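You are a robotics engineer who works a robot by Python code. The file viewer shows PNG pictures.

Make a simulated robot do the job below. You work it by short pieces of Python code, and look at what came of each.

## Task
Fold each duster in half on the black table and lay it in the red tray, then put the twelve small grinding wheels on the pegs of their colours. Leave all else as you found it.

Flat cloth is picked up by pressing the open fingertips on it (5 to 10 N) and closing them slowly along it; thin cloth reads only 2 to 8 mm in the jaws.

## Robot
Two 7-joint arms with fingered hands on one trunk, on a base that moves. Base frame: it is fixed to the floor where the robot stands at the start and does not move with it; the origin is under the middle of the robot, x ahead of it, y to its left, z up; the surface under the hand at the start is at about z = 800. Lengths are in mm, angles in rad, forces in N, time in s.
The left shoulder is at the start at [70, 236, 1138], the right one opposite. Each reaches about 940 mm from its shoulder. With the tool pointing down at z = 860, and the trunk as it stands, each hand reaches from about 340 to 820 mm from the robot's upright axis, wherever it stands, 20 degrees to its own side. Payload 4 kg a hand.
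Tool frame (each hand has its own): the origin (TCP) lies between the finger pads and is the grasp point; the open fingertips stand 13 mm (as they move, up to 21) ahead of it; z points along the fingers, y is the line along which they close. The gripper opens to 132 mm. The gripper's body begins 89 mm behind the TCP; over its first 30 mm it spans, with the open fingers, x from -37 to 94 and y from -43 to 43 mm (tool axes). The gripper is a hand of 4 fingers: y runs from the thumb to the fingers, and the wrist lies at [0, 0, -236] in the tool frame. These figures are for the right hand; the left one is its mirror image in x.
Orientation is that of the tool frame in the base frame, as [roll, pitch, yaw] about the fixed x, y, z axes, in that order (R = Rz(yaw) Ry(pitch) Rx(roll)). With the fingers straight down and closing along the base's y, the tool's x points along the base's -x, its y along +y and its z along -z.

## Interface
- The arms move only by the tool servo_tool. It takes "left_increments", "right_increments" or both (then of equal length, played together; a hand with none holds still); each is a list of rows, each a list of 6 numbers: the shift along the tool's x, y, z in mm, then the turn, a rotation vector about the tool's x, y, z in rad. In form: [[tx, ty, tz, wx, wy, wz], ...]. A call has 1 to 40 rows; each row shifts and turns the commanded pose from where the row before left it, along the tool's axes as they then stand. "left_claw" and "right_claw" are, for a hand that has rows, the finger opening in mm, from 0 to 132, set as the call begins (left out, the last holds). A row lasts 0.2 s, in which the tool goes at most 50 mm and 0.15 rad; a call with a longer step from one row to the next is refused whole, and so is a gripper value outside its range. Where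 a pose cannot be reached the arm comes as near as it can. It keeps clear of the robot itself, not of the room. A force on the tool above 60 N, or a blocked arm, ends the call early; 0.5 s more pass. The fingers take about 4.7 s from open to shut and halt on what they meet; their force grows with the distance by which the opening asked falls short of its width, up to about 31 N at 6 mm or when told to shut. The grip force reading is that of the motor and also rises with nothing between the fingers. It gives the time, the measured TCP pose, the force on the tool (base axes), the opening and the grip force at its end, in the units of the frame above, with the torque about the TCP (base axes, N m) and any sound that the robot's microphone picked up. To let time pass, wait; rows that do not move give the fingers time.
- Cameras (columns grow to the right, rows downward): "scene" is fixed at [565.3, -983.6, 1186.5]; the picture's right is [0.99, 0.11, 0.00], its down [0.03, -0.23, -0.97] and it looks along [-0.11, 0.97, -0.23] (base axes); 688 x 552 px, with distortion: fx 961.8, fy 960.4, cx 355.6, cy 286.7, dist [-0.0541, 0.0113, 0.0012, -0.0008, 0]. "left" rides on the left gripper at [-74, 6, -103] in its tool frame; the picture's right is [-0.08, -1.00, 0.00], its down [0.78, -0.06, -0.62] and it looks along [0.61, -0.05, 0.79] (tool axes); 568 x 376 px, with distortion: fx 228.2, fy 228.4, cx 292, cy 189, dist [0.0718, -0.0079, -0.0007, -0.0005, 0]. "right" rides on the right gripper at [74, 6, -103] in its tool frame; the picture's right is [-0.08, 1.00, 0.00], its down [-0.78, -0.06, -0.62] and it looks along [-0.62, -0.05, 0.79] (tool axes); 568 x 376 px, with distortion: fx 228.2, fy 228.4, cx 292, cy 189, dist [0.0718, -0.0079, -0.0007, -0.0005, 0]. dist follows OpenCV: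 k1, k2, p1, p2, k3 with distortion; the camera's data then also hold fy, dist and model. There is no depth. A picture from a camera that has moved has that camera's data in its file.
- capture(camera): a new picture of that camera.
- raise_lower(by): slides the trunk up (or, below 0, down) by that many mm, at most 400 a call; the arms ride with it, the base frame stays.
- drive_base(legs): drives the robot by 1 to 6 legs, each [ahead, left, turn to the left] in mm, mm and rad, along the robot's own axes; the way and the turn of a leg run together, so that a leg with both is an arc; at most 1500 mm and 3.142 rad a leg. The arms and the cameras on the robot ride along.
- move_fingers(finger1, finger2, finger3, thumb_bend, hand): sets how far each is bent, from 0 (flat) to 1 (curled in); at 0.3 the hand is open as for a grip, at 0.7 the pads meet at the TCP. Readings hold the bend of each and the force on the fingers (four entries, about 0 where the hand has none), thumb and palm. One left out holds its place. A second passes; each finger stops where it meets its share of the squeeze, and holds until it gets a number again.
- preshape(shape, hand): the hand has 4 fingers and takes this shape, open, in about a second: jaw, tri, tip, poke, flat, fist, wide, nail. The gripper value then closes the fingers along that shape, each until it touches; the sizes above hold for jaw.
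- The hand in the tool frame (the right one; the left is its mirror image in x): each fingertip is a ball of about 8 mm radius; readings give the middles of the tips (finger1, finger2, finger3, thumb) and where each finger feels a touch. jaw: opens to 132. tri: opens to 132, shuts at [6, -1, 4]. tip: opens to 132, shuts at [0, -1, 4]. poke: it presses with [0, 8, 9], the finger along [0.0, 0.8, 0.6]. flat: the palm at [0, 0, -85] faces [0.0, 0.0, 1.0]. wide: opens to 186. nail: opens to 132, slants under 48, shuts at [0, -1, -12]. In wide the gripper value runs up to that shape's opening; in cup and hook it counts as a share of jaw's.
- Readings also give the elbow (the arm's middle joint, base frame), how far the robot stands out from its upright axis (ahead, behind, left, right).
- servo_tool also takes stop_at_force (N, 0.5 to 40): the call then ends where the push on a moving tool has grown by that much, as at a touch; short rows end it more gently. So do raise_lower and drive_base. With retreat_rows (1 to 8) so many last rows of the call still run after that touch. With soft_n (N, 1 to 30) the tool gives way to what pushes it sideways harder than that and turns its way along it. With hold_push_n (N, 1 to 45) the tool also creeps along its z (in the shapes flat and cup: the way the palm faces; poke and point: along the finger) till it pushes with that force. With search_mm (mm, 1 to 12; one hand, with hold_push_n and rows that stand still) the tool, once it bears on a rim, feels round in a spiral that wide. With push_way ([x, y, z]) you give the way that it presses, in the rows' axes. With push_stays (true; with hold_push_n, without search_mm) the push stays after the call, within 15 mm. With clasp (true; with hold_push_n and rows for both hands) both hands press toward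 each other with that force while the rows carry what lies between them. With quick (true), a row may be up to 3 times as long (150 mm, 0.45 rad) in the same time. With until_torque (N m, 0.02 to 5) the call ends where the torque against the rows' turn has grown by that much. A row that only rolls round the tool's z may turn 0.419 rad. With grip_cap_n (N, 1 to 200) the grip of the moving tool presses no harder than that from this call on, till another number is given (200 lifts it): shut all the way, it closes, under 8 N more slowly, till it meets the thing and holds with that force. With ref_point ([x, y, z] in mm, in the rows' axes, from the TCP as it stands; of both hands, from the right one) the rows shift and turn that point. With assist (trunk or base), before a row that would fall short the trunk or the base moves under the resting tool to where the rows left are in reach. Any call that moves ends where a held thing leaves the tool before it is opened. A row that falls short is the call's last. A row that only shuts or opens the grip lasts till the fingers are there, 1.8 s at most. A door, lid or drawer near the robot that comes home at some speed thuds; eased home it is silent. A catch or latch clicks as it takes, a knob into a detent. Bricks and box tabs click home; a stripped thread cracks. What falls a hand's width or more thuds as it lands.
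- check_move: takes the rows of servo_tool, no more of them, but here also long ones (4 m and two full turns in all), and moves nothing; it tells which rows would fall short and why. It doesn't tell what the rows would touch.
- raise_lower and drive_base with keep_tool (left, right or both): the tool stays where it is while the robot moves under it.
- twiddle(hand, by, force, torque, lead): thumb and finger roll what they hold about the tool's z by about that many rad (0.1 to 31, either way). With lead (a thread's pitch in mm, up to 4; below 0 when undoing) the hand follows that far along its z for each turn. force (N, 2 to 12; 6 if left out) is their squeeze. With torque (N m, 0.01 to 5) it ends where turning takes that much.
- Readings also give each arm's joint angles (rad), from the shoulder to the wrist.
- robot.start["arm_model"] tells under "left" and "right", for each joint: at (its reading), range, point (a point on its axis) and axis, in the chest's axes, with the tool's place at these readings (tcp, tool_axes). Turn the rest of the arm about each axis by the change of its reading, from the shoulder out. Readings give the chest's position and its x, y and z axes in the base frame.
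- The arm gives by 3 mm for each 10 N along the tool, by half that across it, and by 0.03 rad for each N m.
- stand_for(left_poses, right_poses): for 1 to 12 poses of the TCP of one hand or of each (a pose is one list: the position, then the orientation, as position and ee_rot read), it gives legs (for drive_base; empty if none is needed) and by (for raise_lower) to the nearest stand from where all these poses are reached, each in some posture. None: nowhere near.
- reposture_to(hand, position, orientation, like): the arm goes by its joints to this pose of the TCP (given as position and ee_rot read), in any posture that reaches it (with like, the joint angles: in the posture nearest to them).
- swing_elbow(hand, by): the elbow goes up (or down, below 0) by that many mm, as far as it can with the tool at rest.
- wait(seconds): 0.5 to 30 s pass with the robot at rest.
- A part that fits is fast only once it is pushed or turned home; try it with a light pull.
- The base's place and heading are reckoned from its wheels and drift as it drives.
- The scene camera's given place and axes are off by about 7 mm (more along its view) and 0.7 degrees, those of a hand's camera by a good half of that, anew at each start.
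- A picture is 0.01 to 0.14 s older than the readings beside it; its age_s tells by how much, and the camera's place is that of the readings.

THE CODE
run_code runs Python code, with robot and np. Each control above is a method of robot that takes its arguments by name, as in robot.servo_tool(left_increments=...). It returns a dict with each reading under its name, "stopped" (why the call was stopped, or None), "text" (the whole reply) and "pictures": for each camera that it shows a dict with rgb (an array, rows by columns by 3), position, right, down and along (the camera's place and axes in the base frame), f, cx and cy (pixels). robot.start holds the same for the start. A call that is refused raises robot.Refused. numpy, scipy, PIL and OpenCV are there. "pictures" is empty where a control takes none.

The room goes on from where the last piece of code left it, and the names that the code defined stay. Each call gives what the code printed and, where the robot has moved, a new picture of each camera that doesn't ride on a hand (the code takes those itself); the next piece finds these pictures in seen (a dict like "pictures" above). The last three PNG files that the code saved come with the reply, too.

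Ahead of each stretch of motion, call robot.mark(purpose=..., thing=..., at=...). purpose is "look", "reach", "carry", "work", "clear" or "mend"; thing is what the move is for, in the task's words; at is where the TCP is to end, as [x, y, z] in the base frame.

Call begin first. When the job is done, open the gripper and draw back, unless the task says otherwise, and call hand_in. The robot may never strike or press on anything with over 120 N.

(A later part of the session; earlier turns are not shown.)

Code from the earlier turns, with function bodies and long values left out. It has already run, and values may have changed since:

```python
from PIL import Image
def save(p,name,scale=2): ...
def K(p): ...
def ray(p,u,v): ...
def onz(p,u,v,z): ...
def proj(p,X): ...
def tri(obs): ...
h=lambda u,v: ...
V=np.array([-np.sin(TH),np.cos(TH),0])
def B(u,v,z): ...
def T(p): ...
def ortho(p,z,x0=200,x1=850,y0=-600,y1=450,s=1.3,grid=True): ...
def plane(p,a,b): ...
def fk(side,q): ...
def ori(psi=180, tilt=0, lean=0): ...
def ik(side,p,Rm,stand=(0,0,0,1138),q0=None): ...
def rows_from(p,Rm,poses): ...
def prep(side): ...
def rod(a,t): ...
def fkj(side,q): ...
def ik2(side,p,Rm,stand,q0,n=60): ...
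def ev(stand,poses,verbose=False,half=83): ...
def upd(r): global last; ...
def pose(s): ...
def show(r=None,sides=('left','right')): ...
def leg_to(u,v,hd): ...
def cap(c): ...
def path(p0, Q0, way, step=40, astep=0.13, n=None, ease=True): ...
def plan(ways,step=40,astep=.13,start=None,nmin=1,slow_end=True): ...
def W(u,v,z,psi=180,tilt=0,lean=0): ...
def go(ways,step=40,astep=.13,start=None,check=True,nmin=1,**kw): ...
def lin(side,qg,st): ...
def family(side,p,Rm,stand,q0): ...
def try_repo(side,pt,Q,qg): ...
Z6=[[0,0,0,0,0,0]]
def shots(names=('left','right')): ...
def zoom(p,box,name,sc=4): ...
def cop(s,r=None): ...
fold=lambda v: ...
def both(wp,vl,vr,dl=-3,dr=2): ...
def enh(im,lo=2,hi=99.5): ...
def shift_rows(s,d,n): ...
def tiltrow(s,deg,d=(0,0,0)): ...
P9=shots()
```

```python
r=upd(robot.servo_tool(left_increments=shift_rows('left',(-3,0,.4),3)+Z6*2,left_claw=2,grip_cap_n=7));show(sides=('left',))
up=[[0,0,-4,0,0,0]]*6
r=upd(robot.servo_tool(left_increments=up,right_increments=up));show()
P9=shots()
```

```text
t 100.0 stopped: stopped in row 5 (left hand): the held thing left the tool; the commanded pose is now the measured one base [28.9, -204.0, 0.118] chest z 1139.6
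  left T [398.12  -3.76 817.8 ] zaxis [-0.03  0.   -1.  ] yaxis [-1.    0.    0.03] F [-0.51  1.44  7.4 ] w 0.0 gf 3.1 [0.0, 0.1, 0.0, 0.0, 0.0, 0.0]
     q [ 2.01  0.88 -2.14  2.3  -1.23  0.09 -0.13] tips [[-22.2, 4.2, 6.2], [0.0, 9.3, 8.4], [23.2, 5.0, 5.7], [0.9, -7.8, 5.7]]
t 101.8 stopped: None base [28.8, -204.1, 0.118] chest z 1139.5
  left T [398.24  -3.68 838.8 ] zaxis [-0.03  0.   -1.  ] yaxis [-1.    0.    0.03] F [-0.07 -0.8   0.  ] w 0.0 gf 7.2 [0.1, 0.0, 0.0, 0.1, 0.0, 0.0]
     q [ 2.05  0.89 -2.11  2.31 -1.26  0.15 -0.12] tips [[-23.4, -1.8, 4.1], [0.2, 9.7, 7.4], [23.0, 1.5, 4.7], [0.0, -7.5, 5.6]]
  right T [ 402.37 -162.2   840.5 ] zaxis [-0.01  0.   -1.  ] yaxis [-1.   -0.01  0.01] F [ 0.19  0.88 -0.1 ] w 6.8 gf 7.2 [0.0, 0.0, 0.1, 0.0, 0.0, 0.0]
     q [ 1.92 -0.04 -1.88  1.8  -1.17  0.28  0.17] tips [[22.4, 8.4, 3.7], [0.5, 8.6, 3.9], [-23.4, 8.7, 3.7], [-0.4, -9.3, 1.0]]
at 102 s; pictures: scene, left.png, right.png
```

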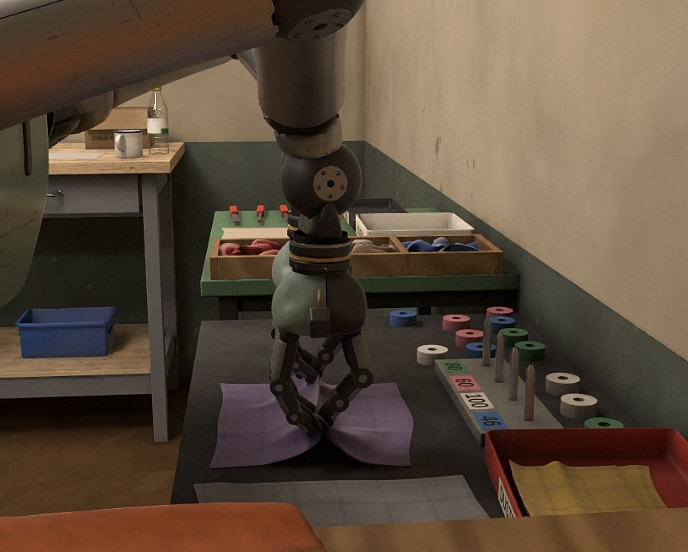

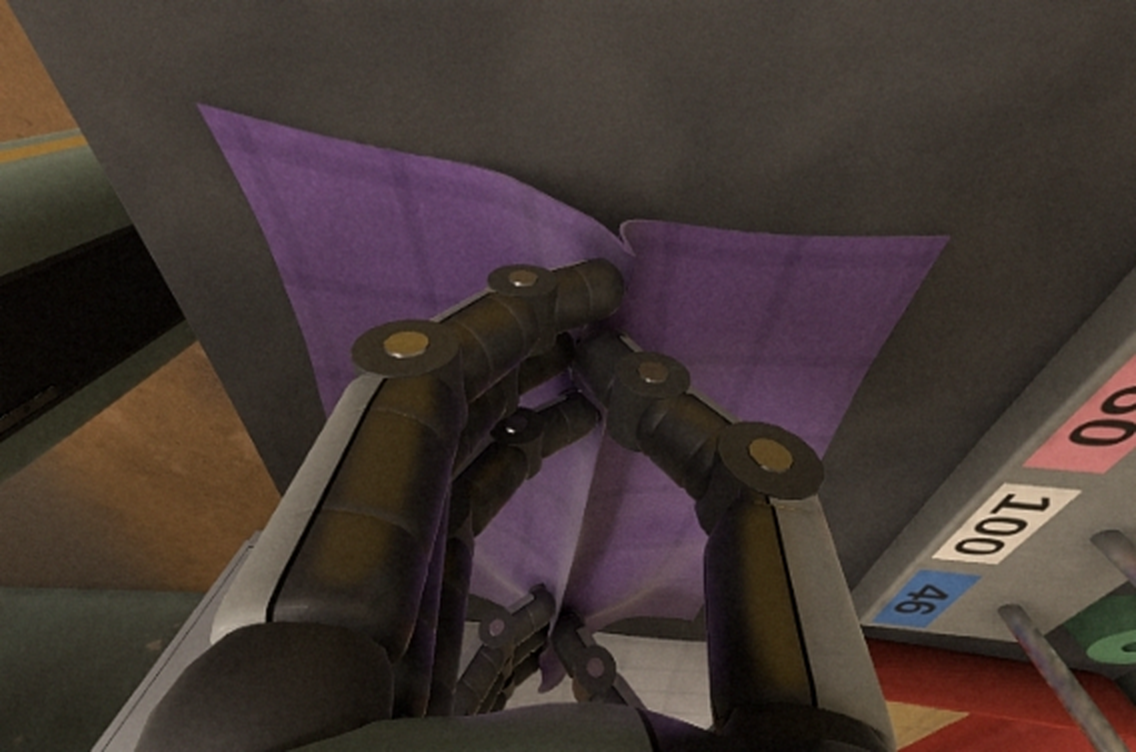

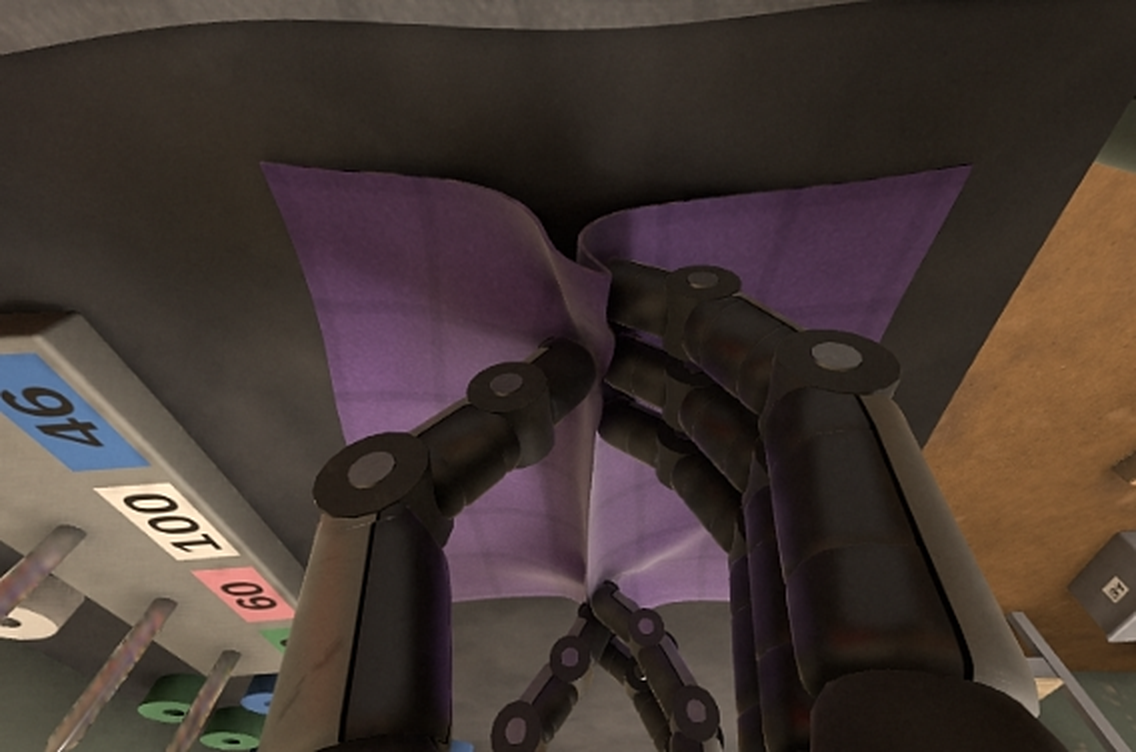

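```python
robot.mark(purpose='work',thing='purple duster',at=[float(x) for x in B(485,-83,952)])
go({'left':[W(418,-4.3,895,180,-1),W(483,-4.3,950)],'right':[W(421,-161.8,895),W(486,-161.8,951)]},step=13);show()
P9=shots()
zoom(cap('scene'),(250,250,550,480),'z.png')
```

```text
t 104.6 stopped: None base [28.9, -204.1, 0.118] chest z 1138.3
  left T [483.82  -4.08 950.1 ] zaxis [-0. -0. -1.] yaxis [-1.    0.01  0.  ] F [-0.28 -0.86 -0.2 ] w 0.0 gf 7.1 [0.0, 0.0, 0.0, 0.0, 0.0, 0.0]
     q [ 2.34  0.76 -2.18  2.03 -1.29  0.46 -0.32] tips [[-23.4, -1.8, 4.1], [0.2, 9.7, 7.4], [22.9, 1.0, 3.6], [0.0, -7.5, 5.6]]
  right T [ 486.14 -161.5   951.3 ] zaxis [-0. -0. -1.] yaxis [-1. -0.  0.] F [0.17 0.78 0.1 ] w 5.7 gf 6.8 [0.1, 0.1, 0.0, 0.1, 0.1, 0.0]
     q [ 2.15 -0.08 -1.93  1.49 -1.21  0.6  -0.08] tips [[23.1, 7.1, 3.2], [0.5, 8.6, 3.9], [-23.1, 6.1, 4.3], [0.0, -9.2, 0.9]]
at 106 s; pictures: scene, left.png, right.png, z.png
```

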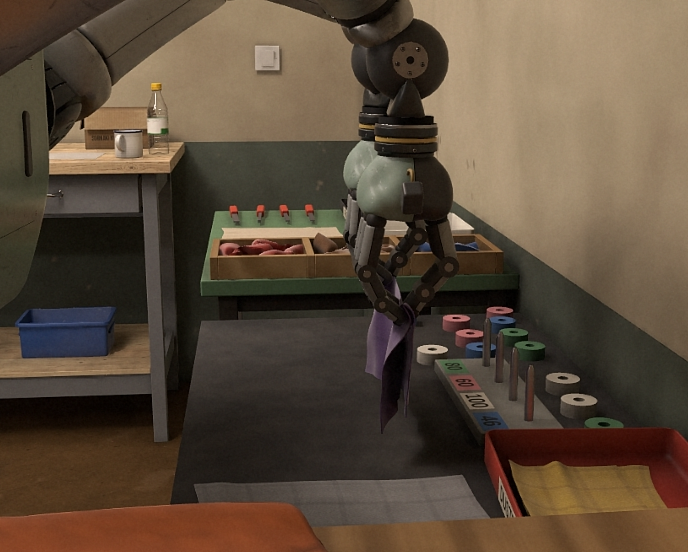

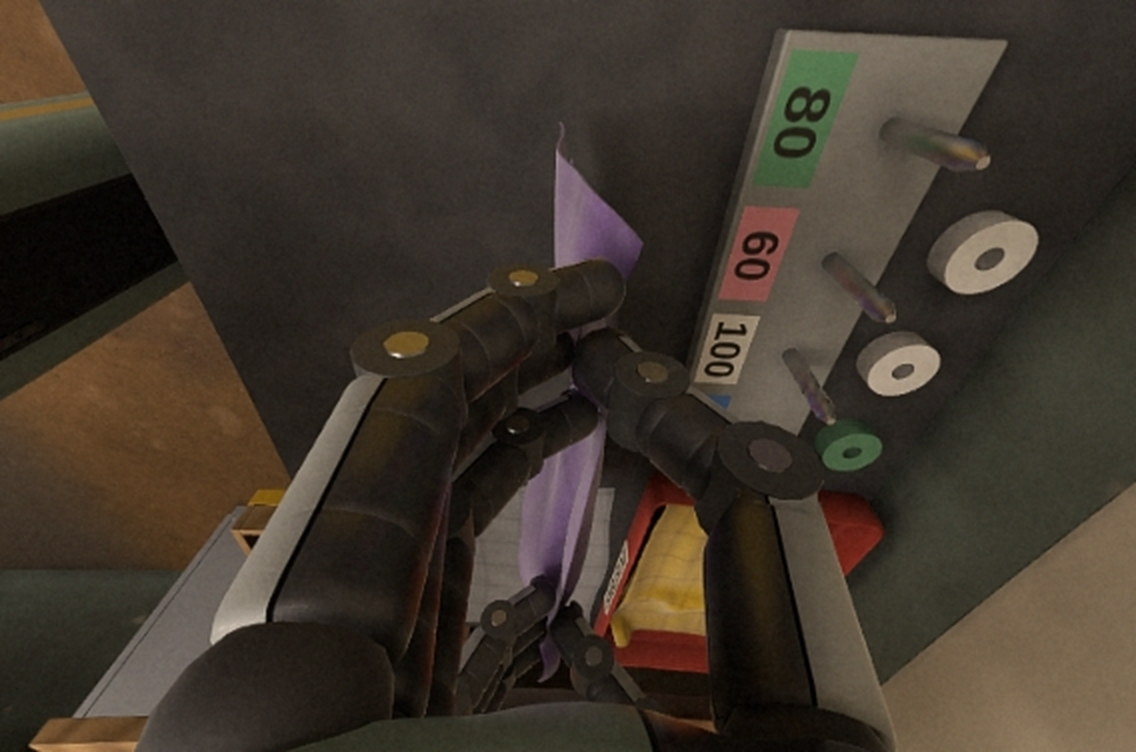

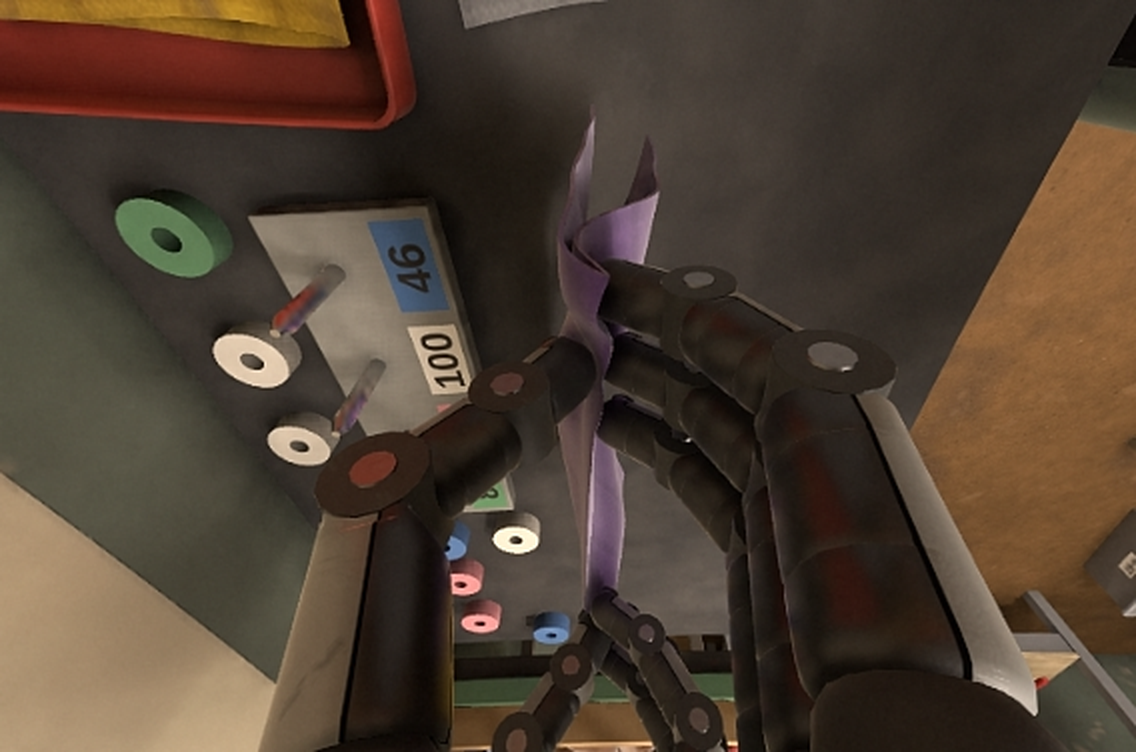

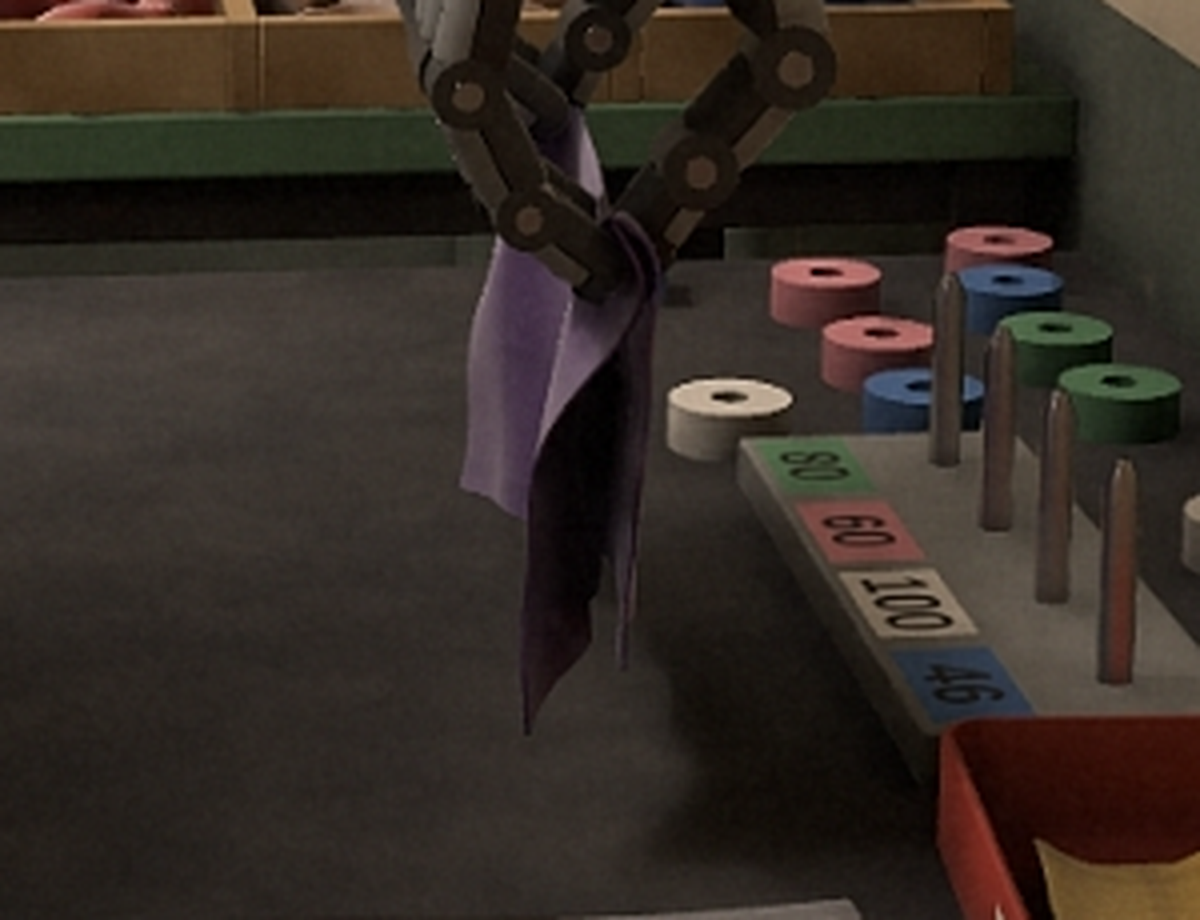

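```python
robot.mark(purpose='work',thing='purple duster',at=[float(x) for x in B(380,-90,822)])
go(both([(478,0,926,0),(455,-2,906,0),(415,-6,865,0),(380,-10,822,0)],-4.3,-161.8,-1.5,1.5),step=15);show()
P9=shots()
Image.fromarray(np.hstack([enh(ortho(P9['left'],805,320,540,-110,60,3.5)),enh(ortho(P9['right'],805,320,540,-240,-70,3.5))])).save('o.png')
```

```text
t 108.6 stopped: None base [28.9, -204.1, 0.118] chest z 1139.2
  left T [378.53 -14.62 822.9 ] zaxis [ 0.  0. -1.] yaxis [-1.   -0.01 -0.  ] F [-0.03 -0.61  0.9 ] w 0.0 gf 7.1 [0.0, 0.0, 0.1, 0.0, 0.0, 0.1]
     q [ 2.07  0.84 -2.19  2.4  -1.18  0.05 -0.01] tips [[-23.4, -1.8, 4.1], [0.2, 9.7, 7.4], [22.9, 1.0, 3.6], [0.3, -6.7, 4.1]]
  right T [ 381.41 -171.34  821.  ] zaxis [-0. -0. -1.] yaxis [-1. -0.  0.] F [0.22 0.57 0.3 ] w 5.7 gf 7.2 [0.0, 0.0, 0.0, 0.0, 0.0, 0.1]
     q [ 1.94 -0.04 -1.94  1.9  -1.09  0.23  0.26] tips [[23.1, 7.1, 3.2], [0.5, 8.6, 3.9], [-23.1, 6.1, 4.3], [0.0, -9.2, 0.9]]
at 109 s; pictures: scene, left.png, right.png, o.png
```

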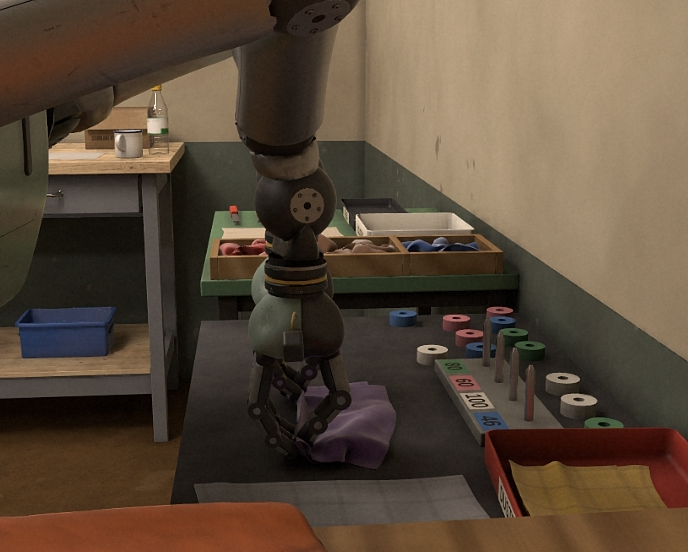

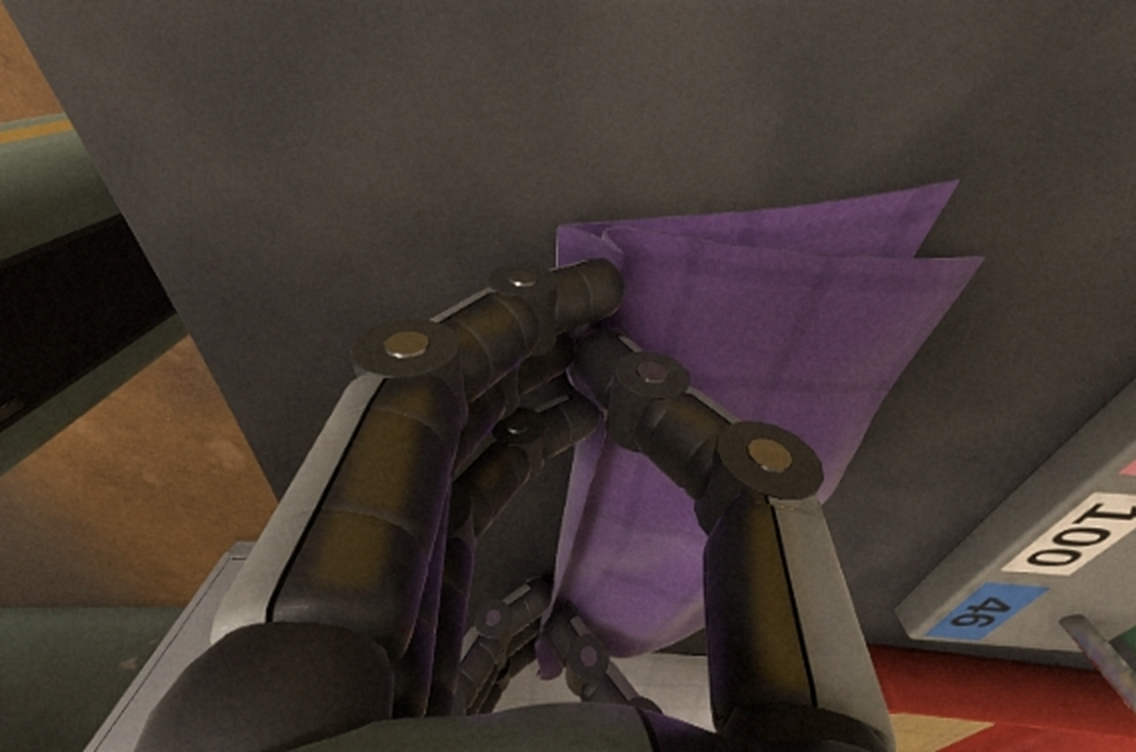

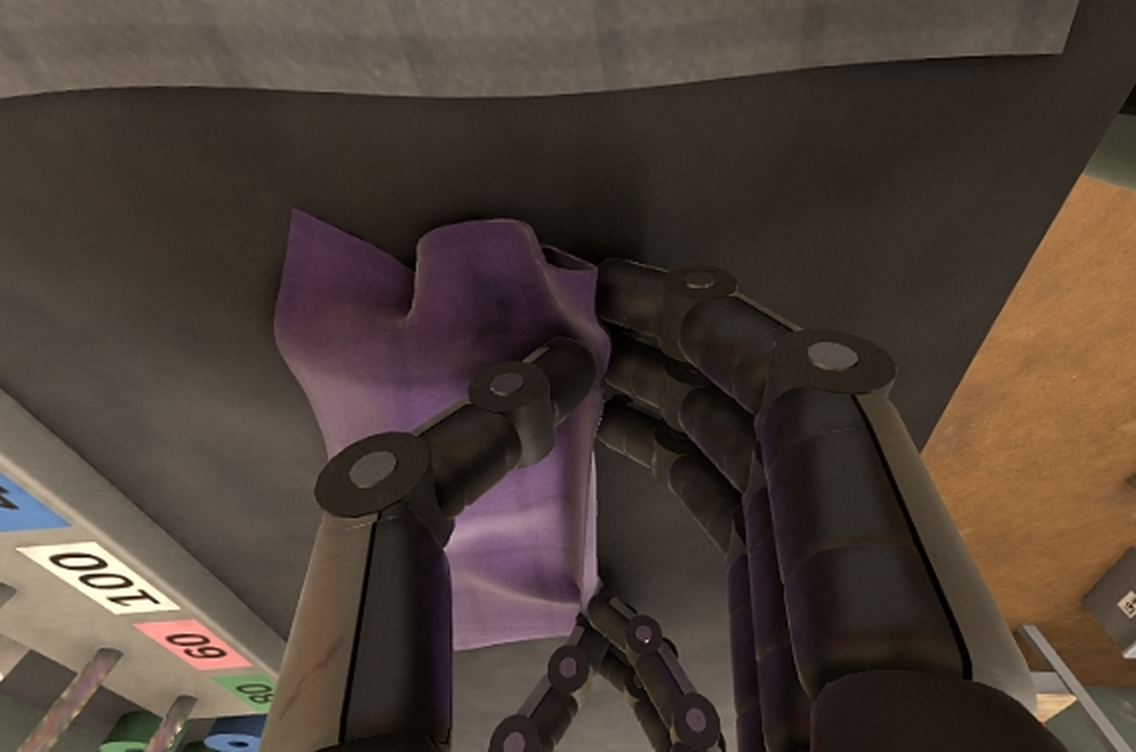

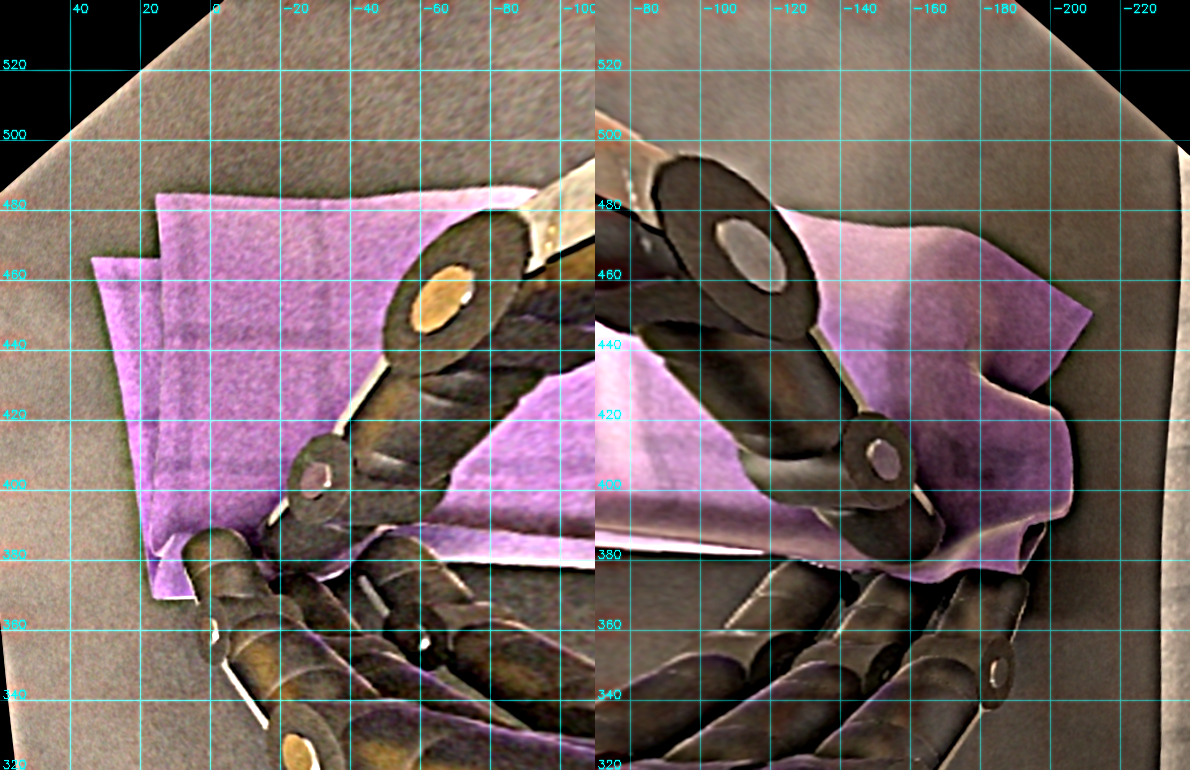

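```python
robot.mark(purpose='mend',thing='purple duster',at=[float(x) for x in B(517,-95,824)])
go(both([(383,0,880,0),(388,0,935,0),(415,0,920,0),(460,-2,903,0),(495,-3,872,0),(512,-4,843,0),(518,-4,824,0)],-14.3,-171.6,-1.5,1.5),step=16);show()
P9=shots()
Image.fromarray(np.hstack([enh(ortho(P9['left'],805,360,560,-110,60,3.5)),enh(ortho(P9['right'],805,360,560,-240,-70,3.5))])).save('o.png')
```

```text
t 113.4 stopped: None base [28.9, -204.1, 0.118] chest z 1139.9
  left T [516.25 -18.44 823.5 ] zaxis [-0.    0.01 -1.  ] yaxis [-1.    0.01  0.  ] F [ 0.05 -2.16  1.3 ] w 0.0 gf 7.0 [0.1, 0.0, 0.1, 0.0, 0.0, 0.1]
     q [ 2.01  0.68 -2.2   1.9  -1.15  0.21 -0.34] tips [[-23.4, -1.8, 4.1], [0.2, 9.7, 7.4], [22.9, 1.0, 3.6], [0.3, -6.7, 4.1]]
  right T [ 519.49 -175.85  824.7 ] zaxis [ 0.  0. -1.] yaxis [-1. -0. -0.] F [-0.41  1.93  0.3 ] w 5.7 gf 6.8 [0.0, 0.0, 0.0, 0.1, 0.0, 0.1]
     q [ 1.91 -0.12 -2.07  1.4  -1.09  0.41 -0.13] tips [[23.1, 7.1, 3.2], [0.5, 8.6, 3.9], [-23.1, 6.1, 4.3], [0.0, -9.2, 0.9]]
at 113 s; pictures: scene, left.png, right.png, o.png
```

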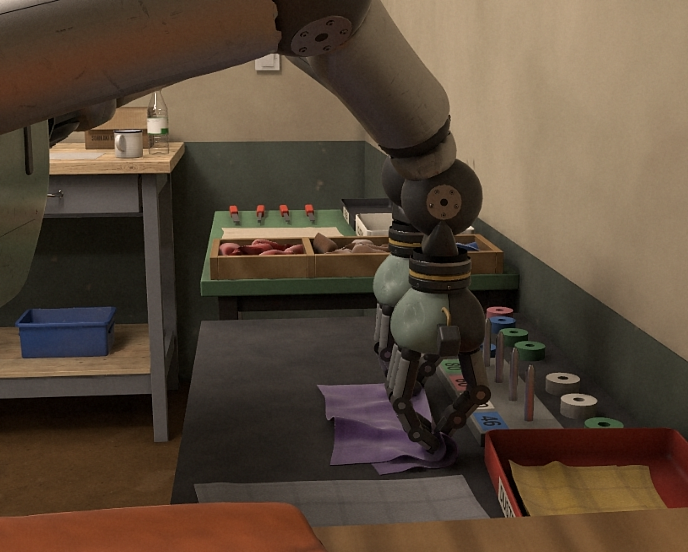

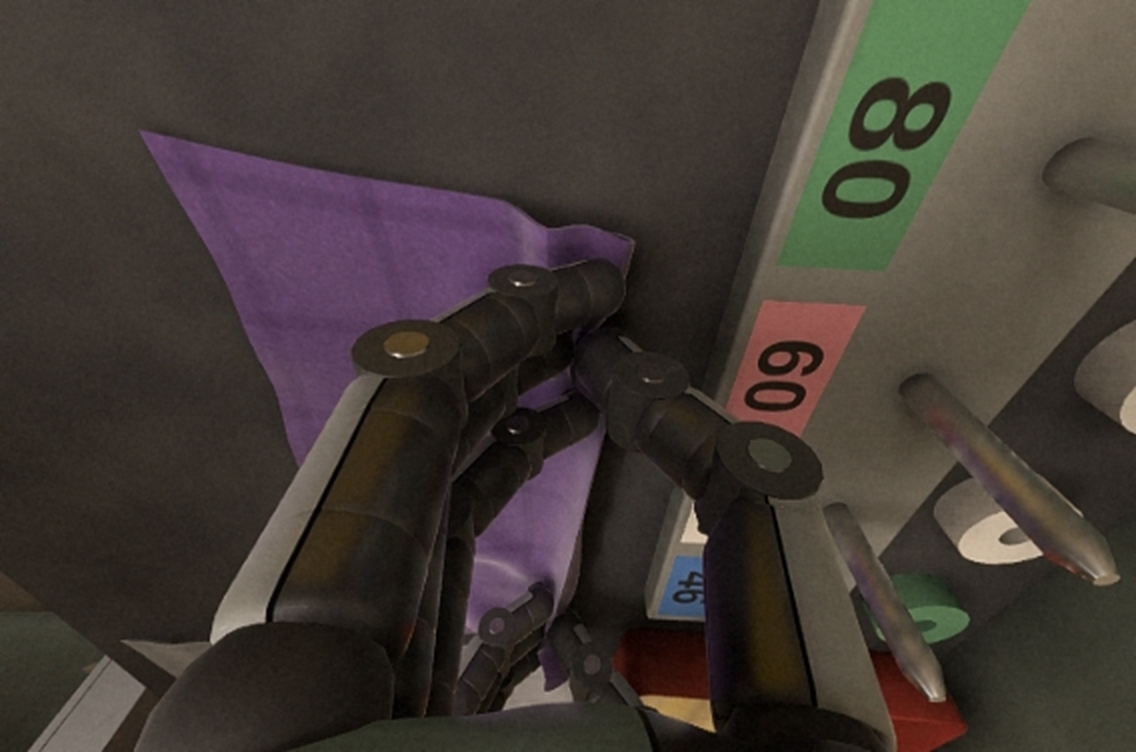

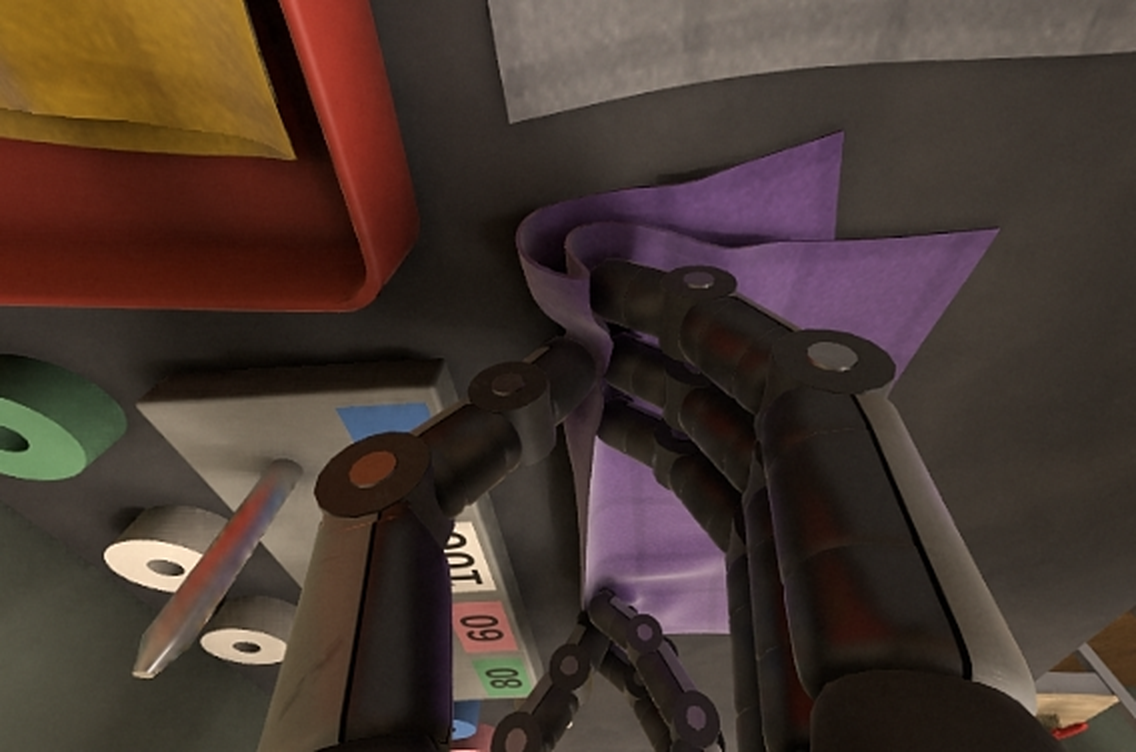

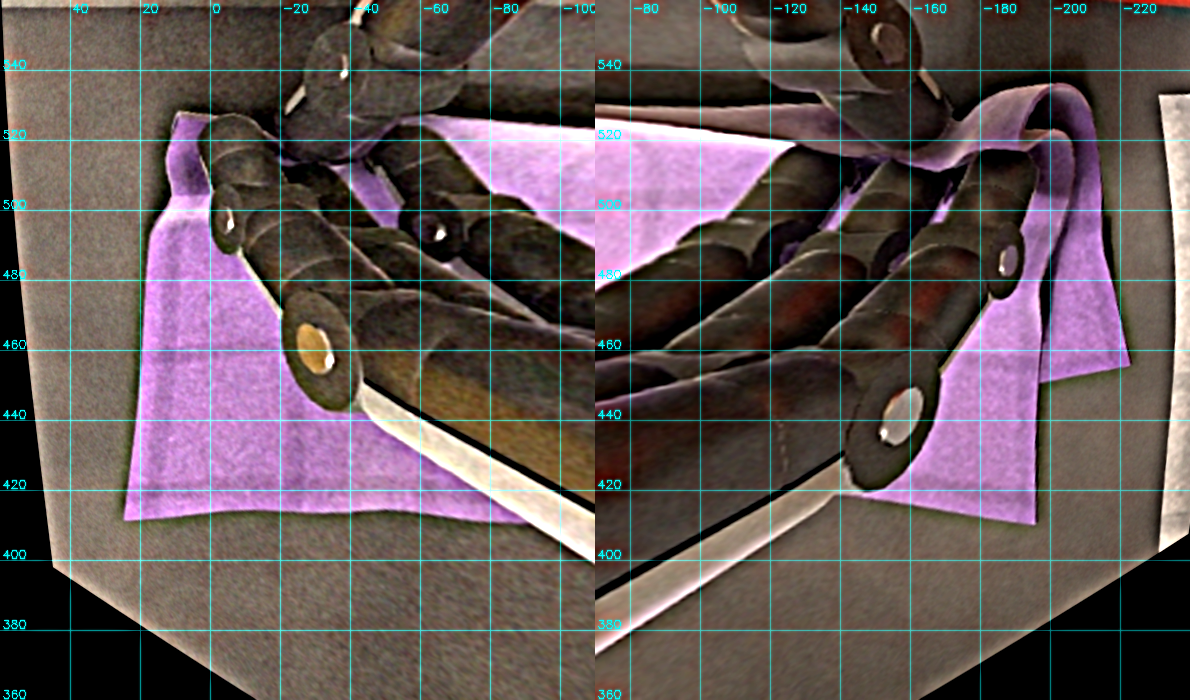

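```python
robot.mark(purpose='carry',thing='purple duster',at=[float(x) for x in B(588,-352,856)])
def pair(c,half,dl=-3,dr=3):
    # c: (u,v,z,psi,tilt) of the middle between the hands
    out={'left':[],'right':[]}
    for u,v,z,ps,t in c:
        a=np.radians(ps-180);e=np.array([-np.sin(a),np.cos(a)])*half
        out['left'].append(W(u+e[0]+dl,v+e[1],z,ps,t));out['right'].append(W(u-e[0]+dr,v-e[1],z,ps,t))
    return out
go(pair([(505,-100,880,180,0),(495,-150,960,180,2),(530,-290,985,179,8),(640,-355,982,177,20),(718,-362,955,176,30)],78.2,-2,2),step=24);show()
P10=shots()
```

```text
t 118.2 stopped: None base [28.9, -204.1, 0.118] chest z 1139.7
  left T [ 722.75 -285.92  955.  ] zaxis [ 0.5  -0.   -0.87] yaxis [-0.87  0.07 -0.5 ] F [ 0.56 -2.16  0.4 ] w 0.0 gf 6.7 [0.0, 0.0, 0.0, 0.0, 0.0, 0.1]
     q [ 2.05 -0.1  -2.19  1.11 -1.03  0.21 -0.28] tips [[-23.4, -1.8, 4.1], [0.2, 9.7, 7.4], [22.9, 1.0, 3.6], [-1.1, -5.9, 3.4]]
  right T [ 713.8  -442.99  954.9 ] zaxis [ 0.5  -0.   -0.87] yaxis [-0.87  0.07 -0.5 ] F [0.89 0.83 0.9 ] w 5.7 gf 6.9 [0.1, 0.0, 0.0, 0.0, 0.0, 0.1]
     q [ 2.1   0.42 -2.2   1.44 -0.92  0.1  -0.53] tips [[23.1, 7.1, 3.2], [0.5, 8.6, 3.9], [-23.1, 6.1, 4.3], [0.0, -9.2, 0.9]]
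at 119 s; pictures: scene, left.png, right.png
```

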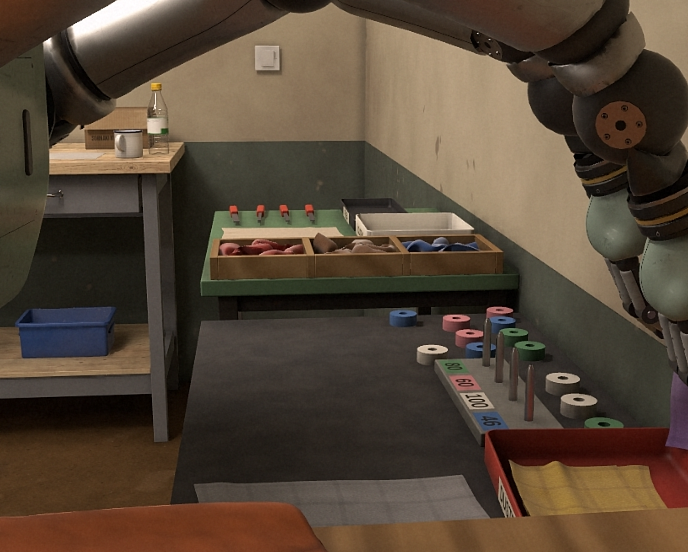

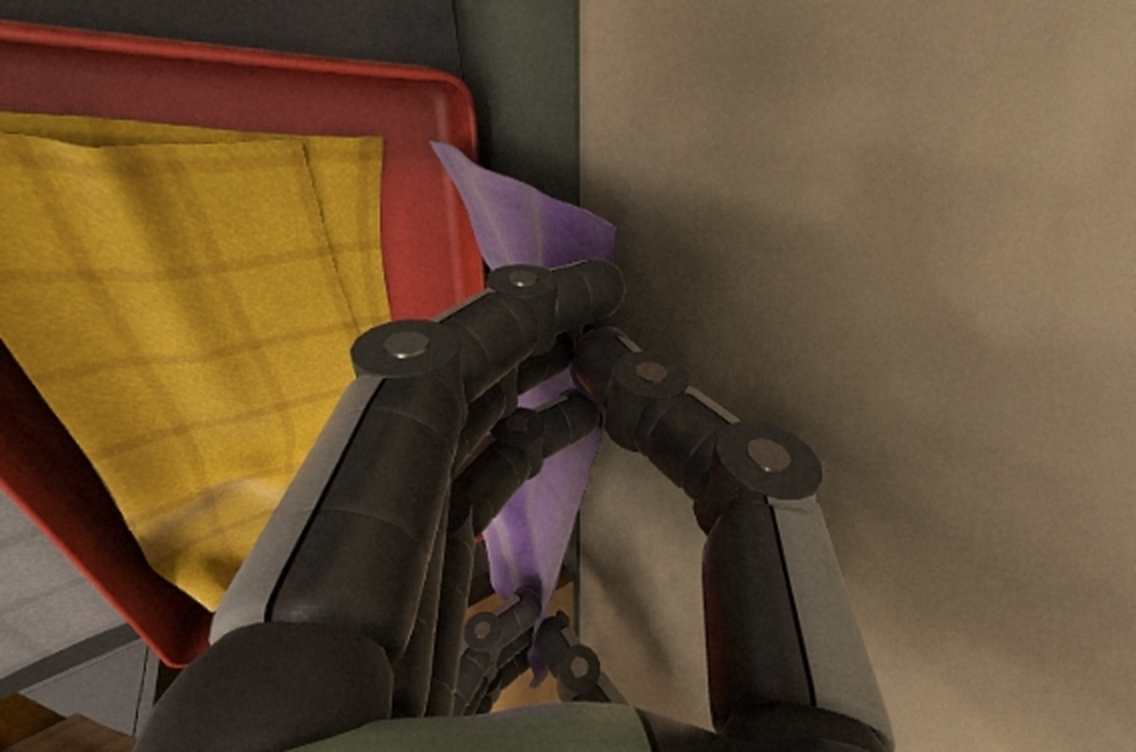

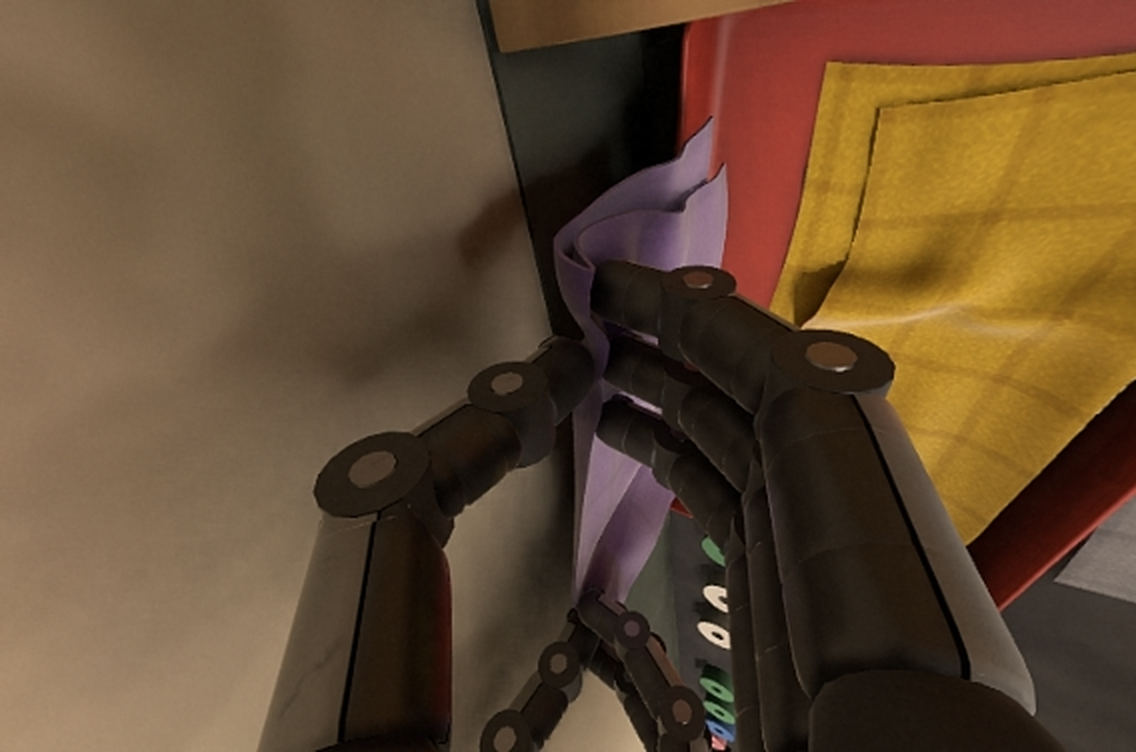

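```python
go(pair([(710,-361,930,176,29),(688,-360,920,176,27),(658,-358,906,176,25),(630,-356,887,176,22),(609,-354,866,176,20),(600,-354,853,176,19)],78.0,-2,2),step=13);show()
P10=shots()
Image.fromarray(np.hstack([enh(ortho(P10['left'],812,530,760,-400,-200,3.3)),enh(ortho(P10['right'],812,530,760,-510,-310,3.3))])).save('o.png')
```

```text
t 123.2 stopped: None base [28.9, -204.1, 0.118] chest z 1139.2
  left T [ 604.11 -274.09  852.8 ] zaxis [ 0.33  0.   -0.94] yaxis [-0.94  0.07 -0.33] F [ 0.65 -1.26  0.5 ] w 0.0 gf 7.2 [0.0, 0.0, 0.0, 0.0, 0.1, 0.1]
     q [ 1.98  0.01 -2.13  1.5  -1.05  0.11 -0.06] tips [[-23.4, -1.8, 4.1], [0.2, 9.7, 7.4], [22.9, 1.0, 3.6], [-1.1, -5.9, 3.4]]
  right T [ 596.89 -430.71  852.3 ] zaxis [ 0.33  0.   -0.94] yaxis [-0.94  0.07 -0.33] F [ 0.49 -0.1   0.4 ] w 5.7 gf 6.6 [0.0, 0.0, 0.0, 0.0, 0.0, 0.1]
     q [ 2.03  0.52 -2.22  1.76 -0.95  0.01 -0.37] tips [[23.1, 7.1, 3.2], [0.5, 8.6, 3.9], [-23.1, 6.1, 4.3], [0.0, -9.2, 0.9]]
at 124 s; pictures: scene, left.png, right.png, o.png
```

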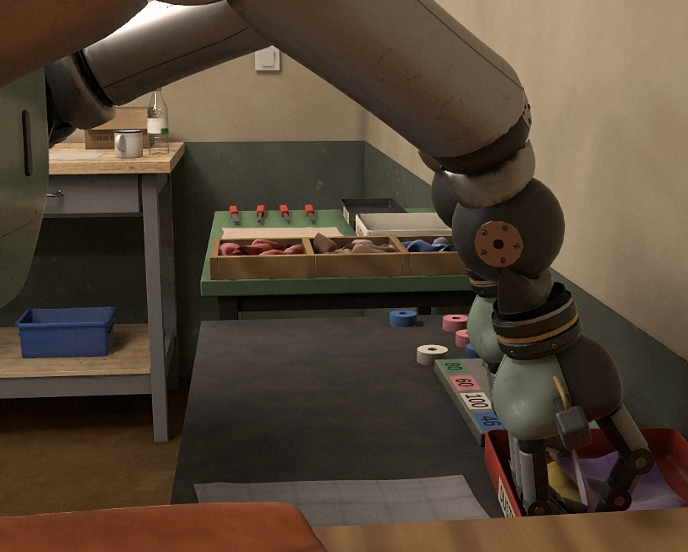

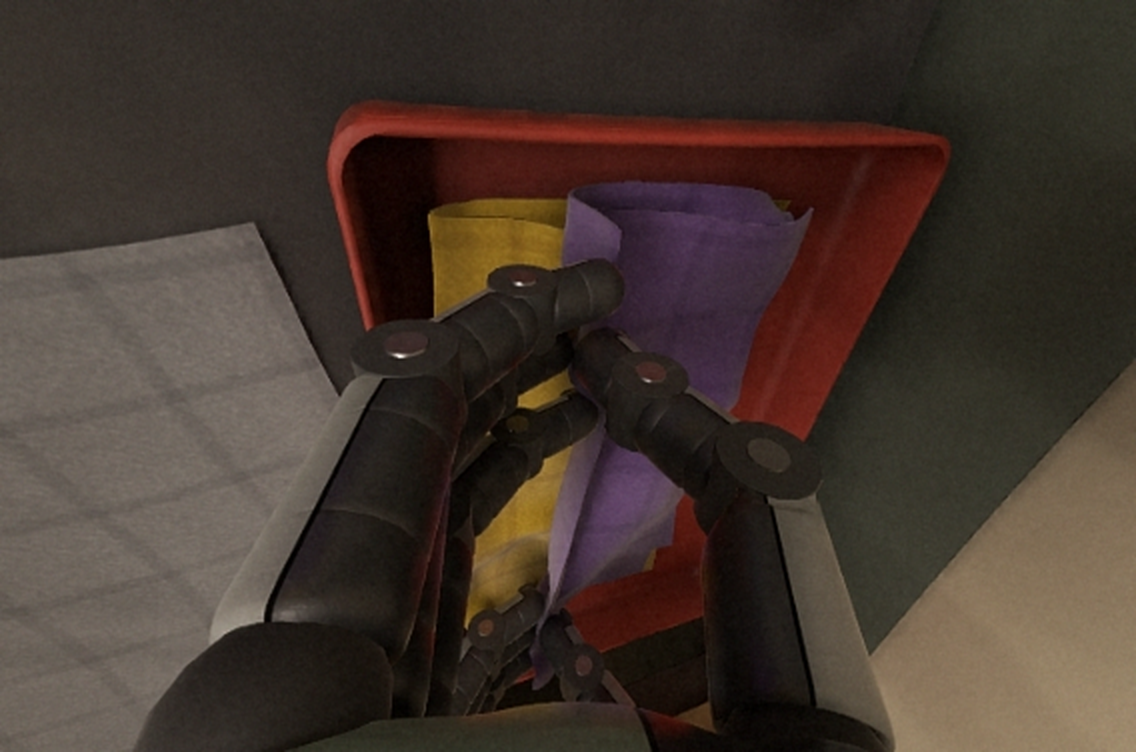

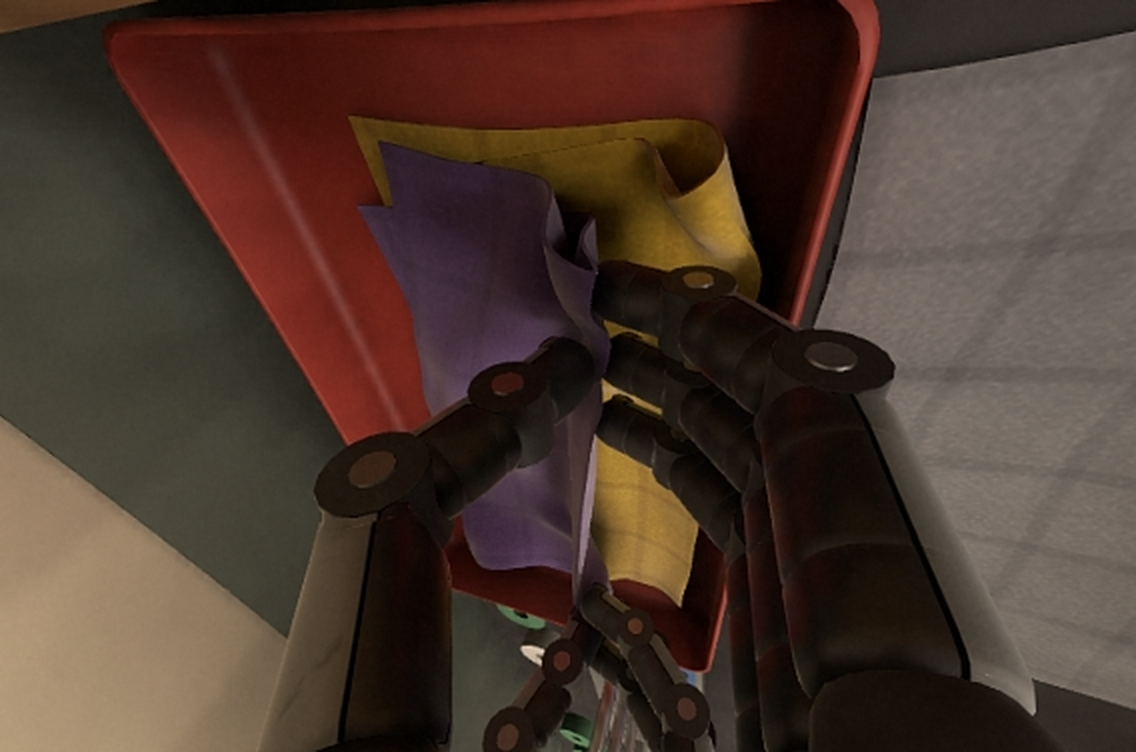

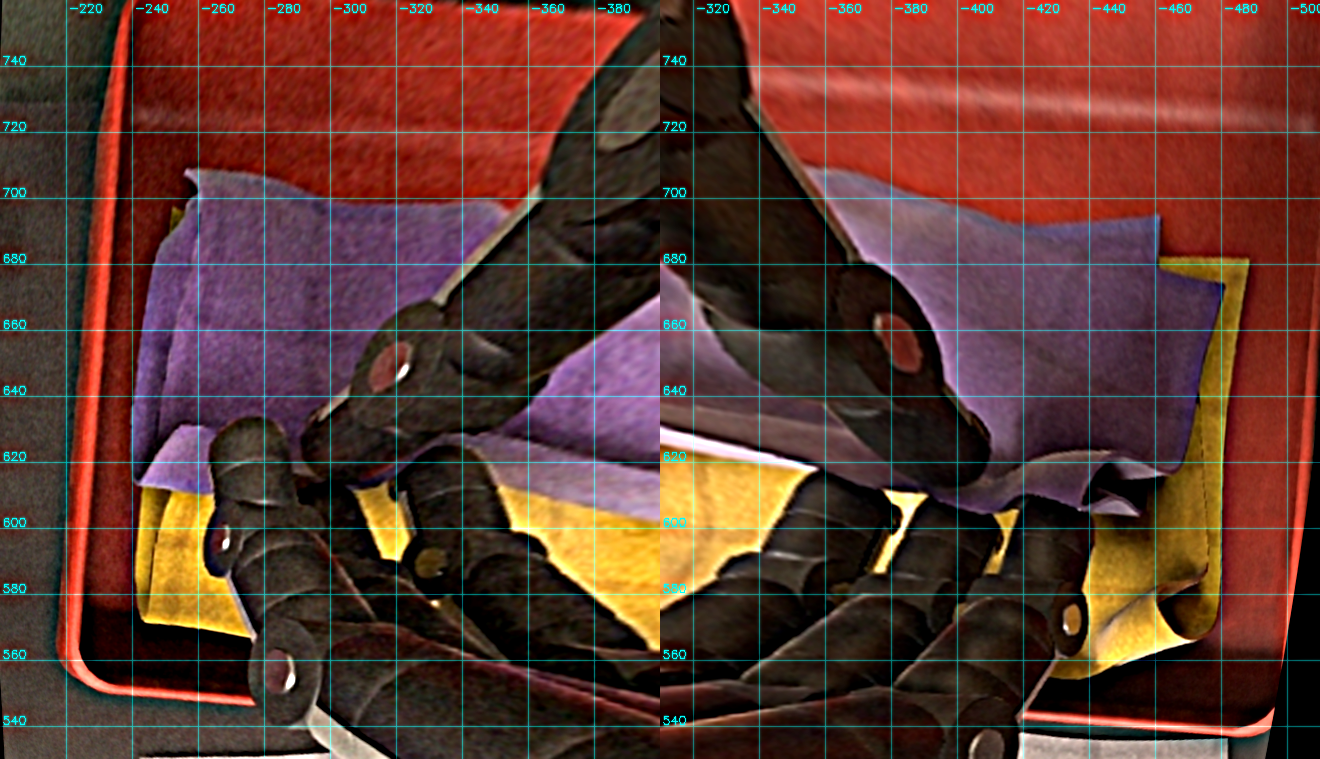

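```python
go(pair([(590,-353,852,176,20)],78.0,-2,2),step=6)
robot.mark(purpose='clear',thing='purple duster',at=[float(x) for x in B(570,-353,905)])
go(pair([(590,-353,853,176,20)],78.0,-2,2),nmin=5,left_claw=20,right_claw=20)
go(pair([(588,-353,875,176,18),(565,-353,905,177,12)],78.0,-2,2),step=14);show()
P10=shots()
Image.fromarray(np.hstack([enh(ortho(P10['left'],812,530,760,-400,-200,3.3)),enh(ortho(P10['right'],812,530,760,-510,-310,3.3))])).save('o.png')
```

```text
t 128.5 stopped: None base [28.9, -204.1, 0.118] chest z 1139.6
  left T [ 567.21 -275.04  904.7 ] zaxis [ 0.21 -0.   -0.98] yaxis [-0.98  0.05 -0.21] F [ 0.29 -0.06  0.1 ] w 20.0 gf 0.1 [0.0, 0.1, 0.1, 0.0, 0.0, 0.0]
     q [ 2.06  0.05 -2.03  1.53 -1.15  0.29 -0.05] tips [[-23.4, 17.0, 5.7], [0.2, 18.3, 4.6], [23.0, 18.9, 4.7], [-0.5, -19.6, 4.6]]
  right T [ 563.06 -430.68  905.  ] zaxis [ 0.2   0.   -0.98] yaxis [-0.98  0.05 -0.2 ] F [ 0.06 -0.22  0.2 ] w 19.6 gf 0.0 [0.0, 0.0, 0.0, 0.0, 0.1, 0.0]
     q [ 2.1   0.54 -2.11  1.77 -1.14  0.2  -0.4 ] tips [[22.4, 17.3, 5.0], [0.7, 17.6, 5.0], [-23.3, 18.4, 5.3], [0.7, -18.7, 3.3]]
at 128 s; pictures: scene, left.png, right.png, o.png
```

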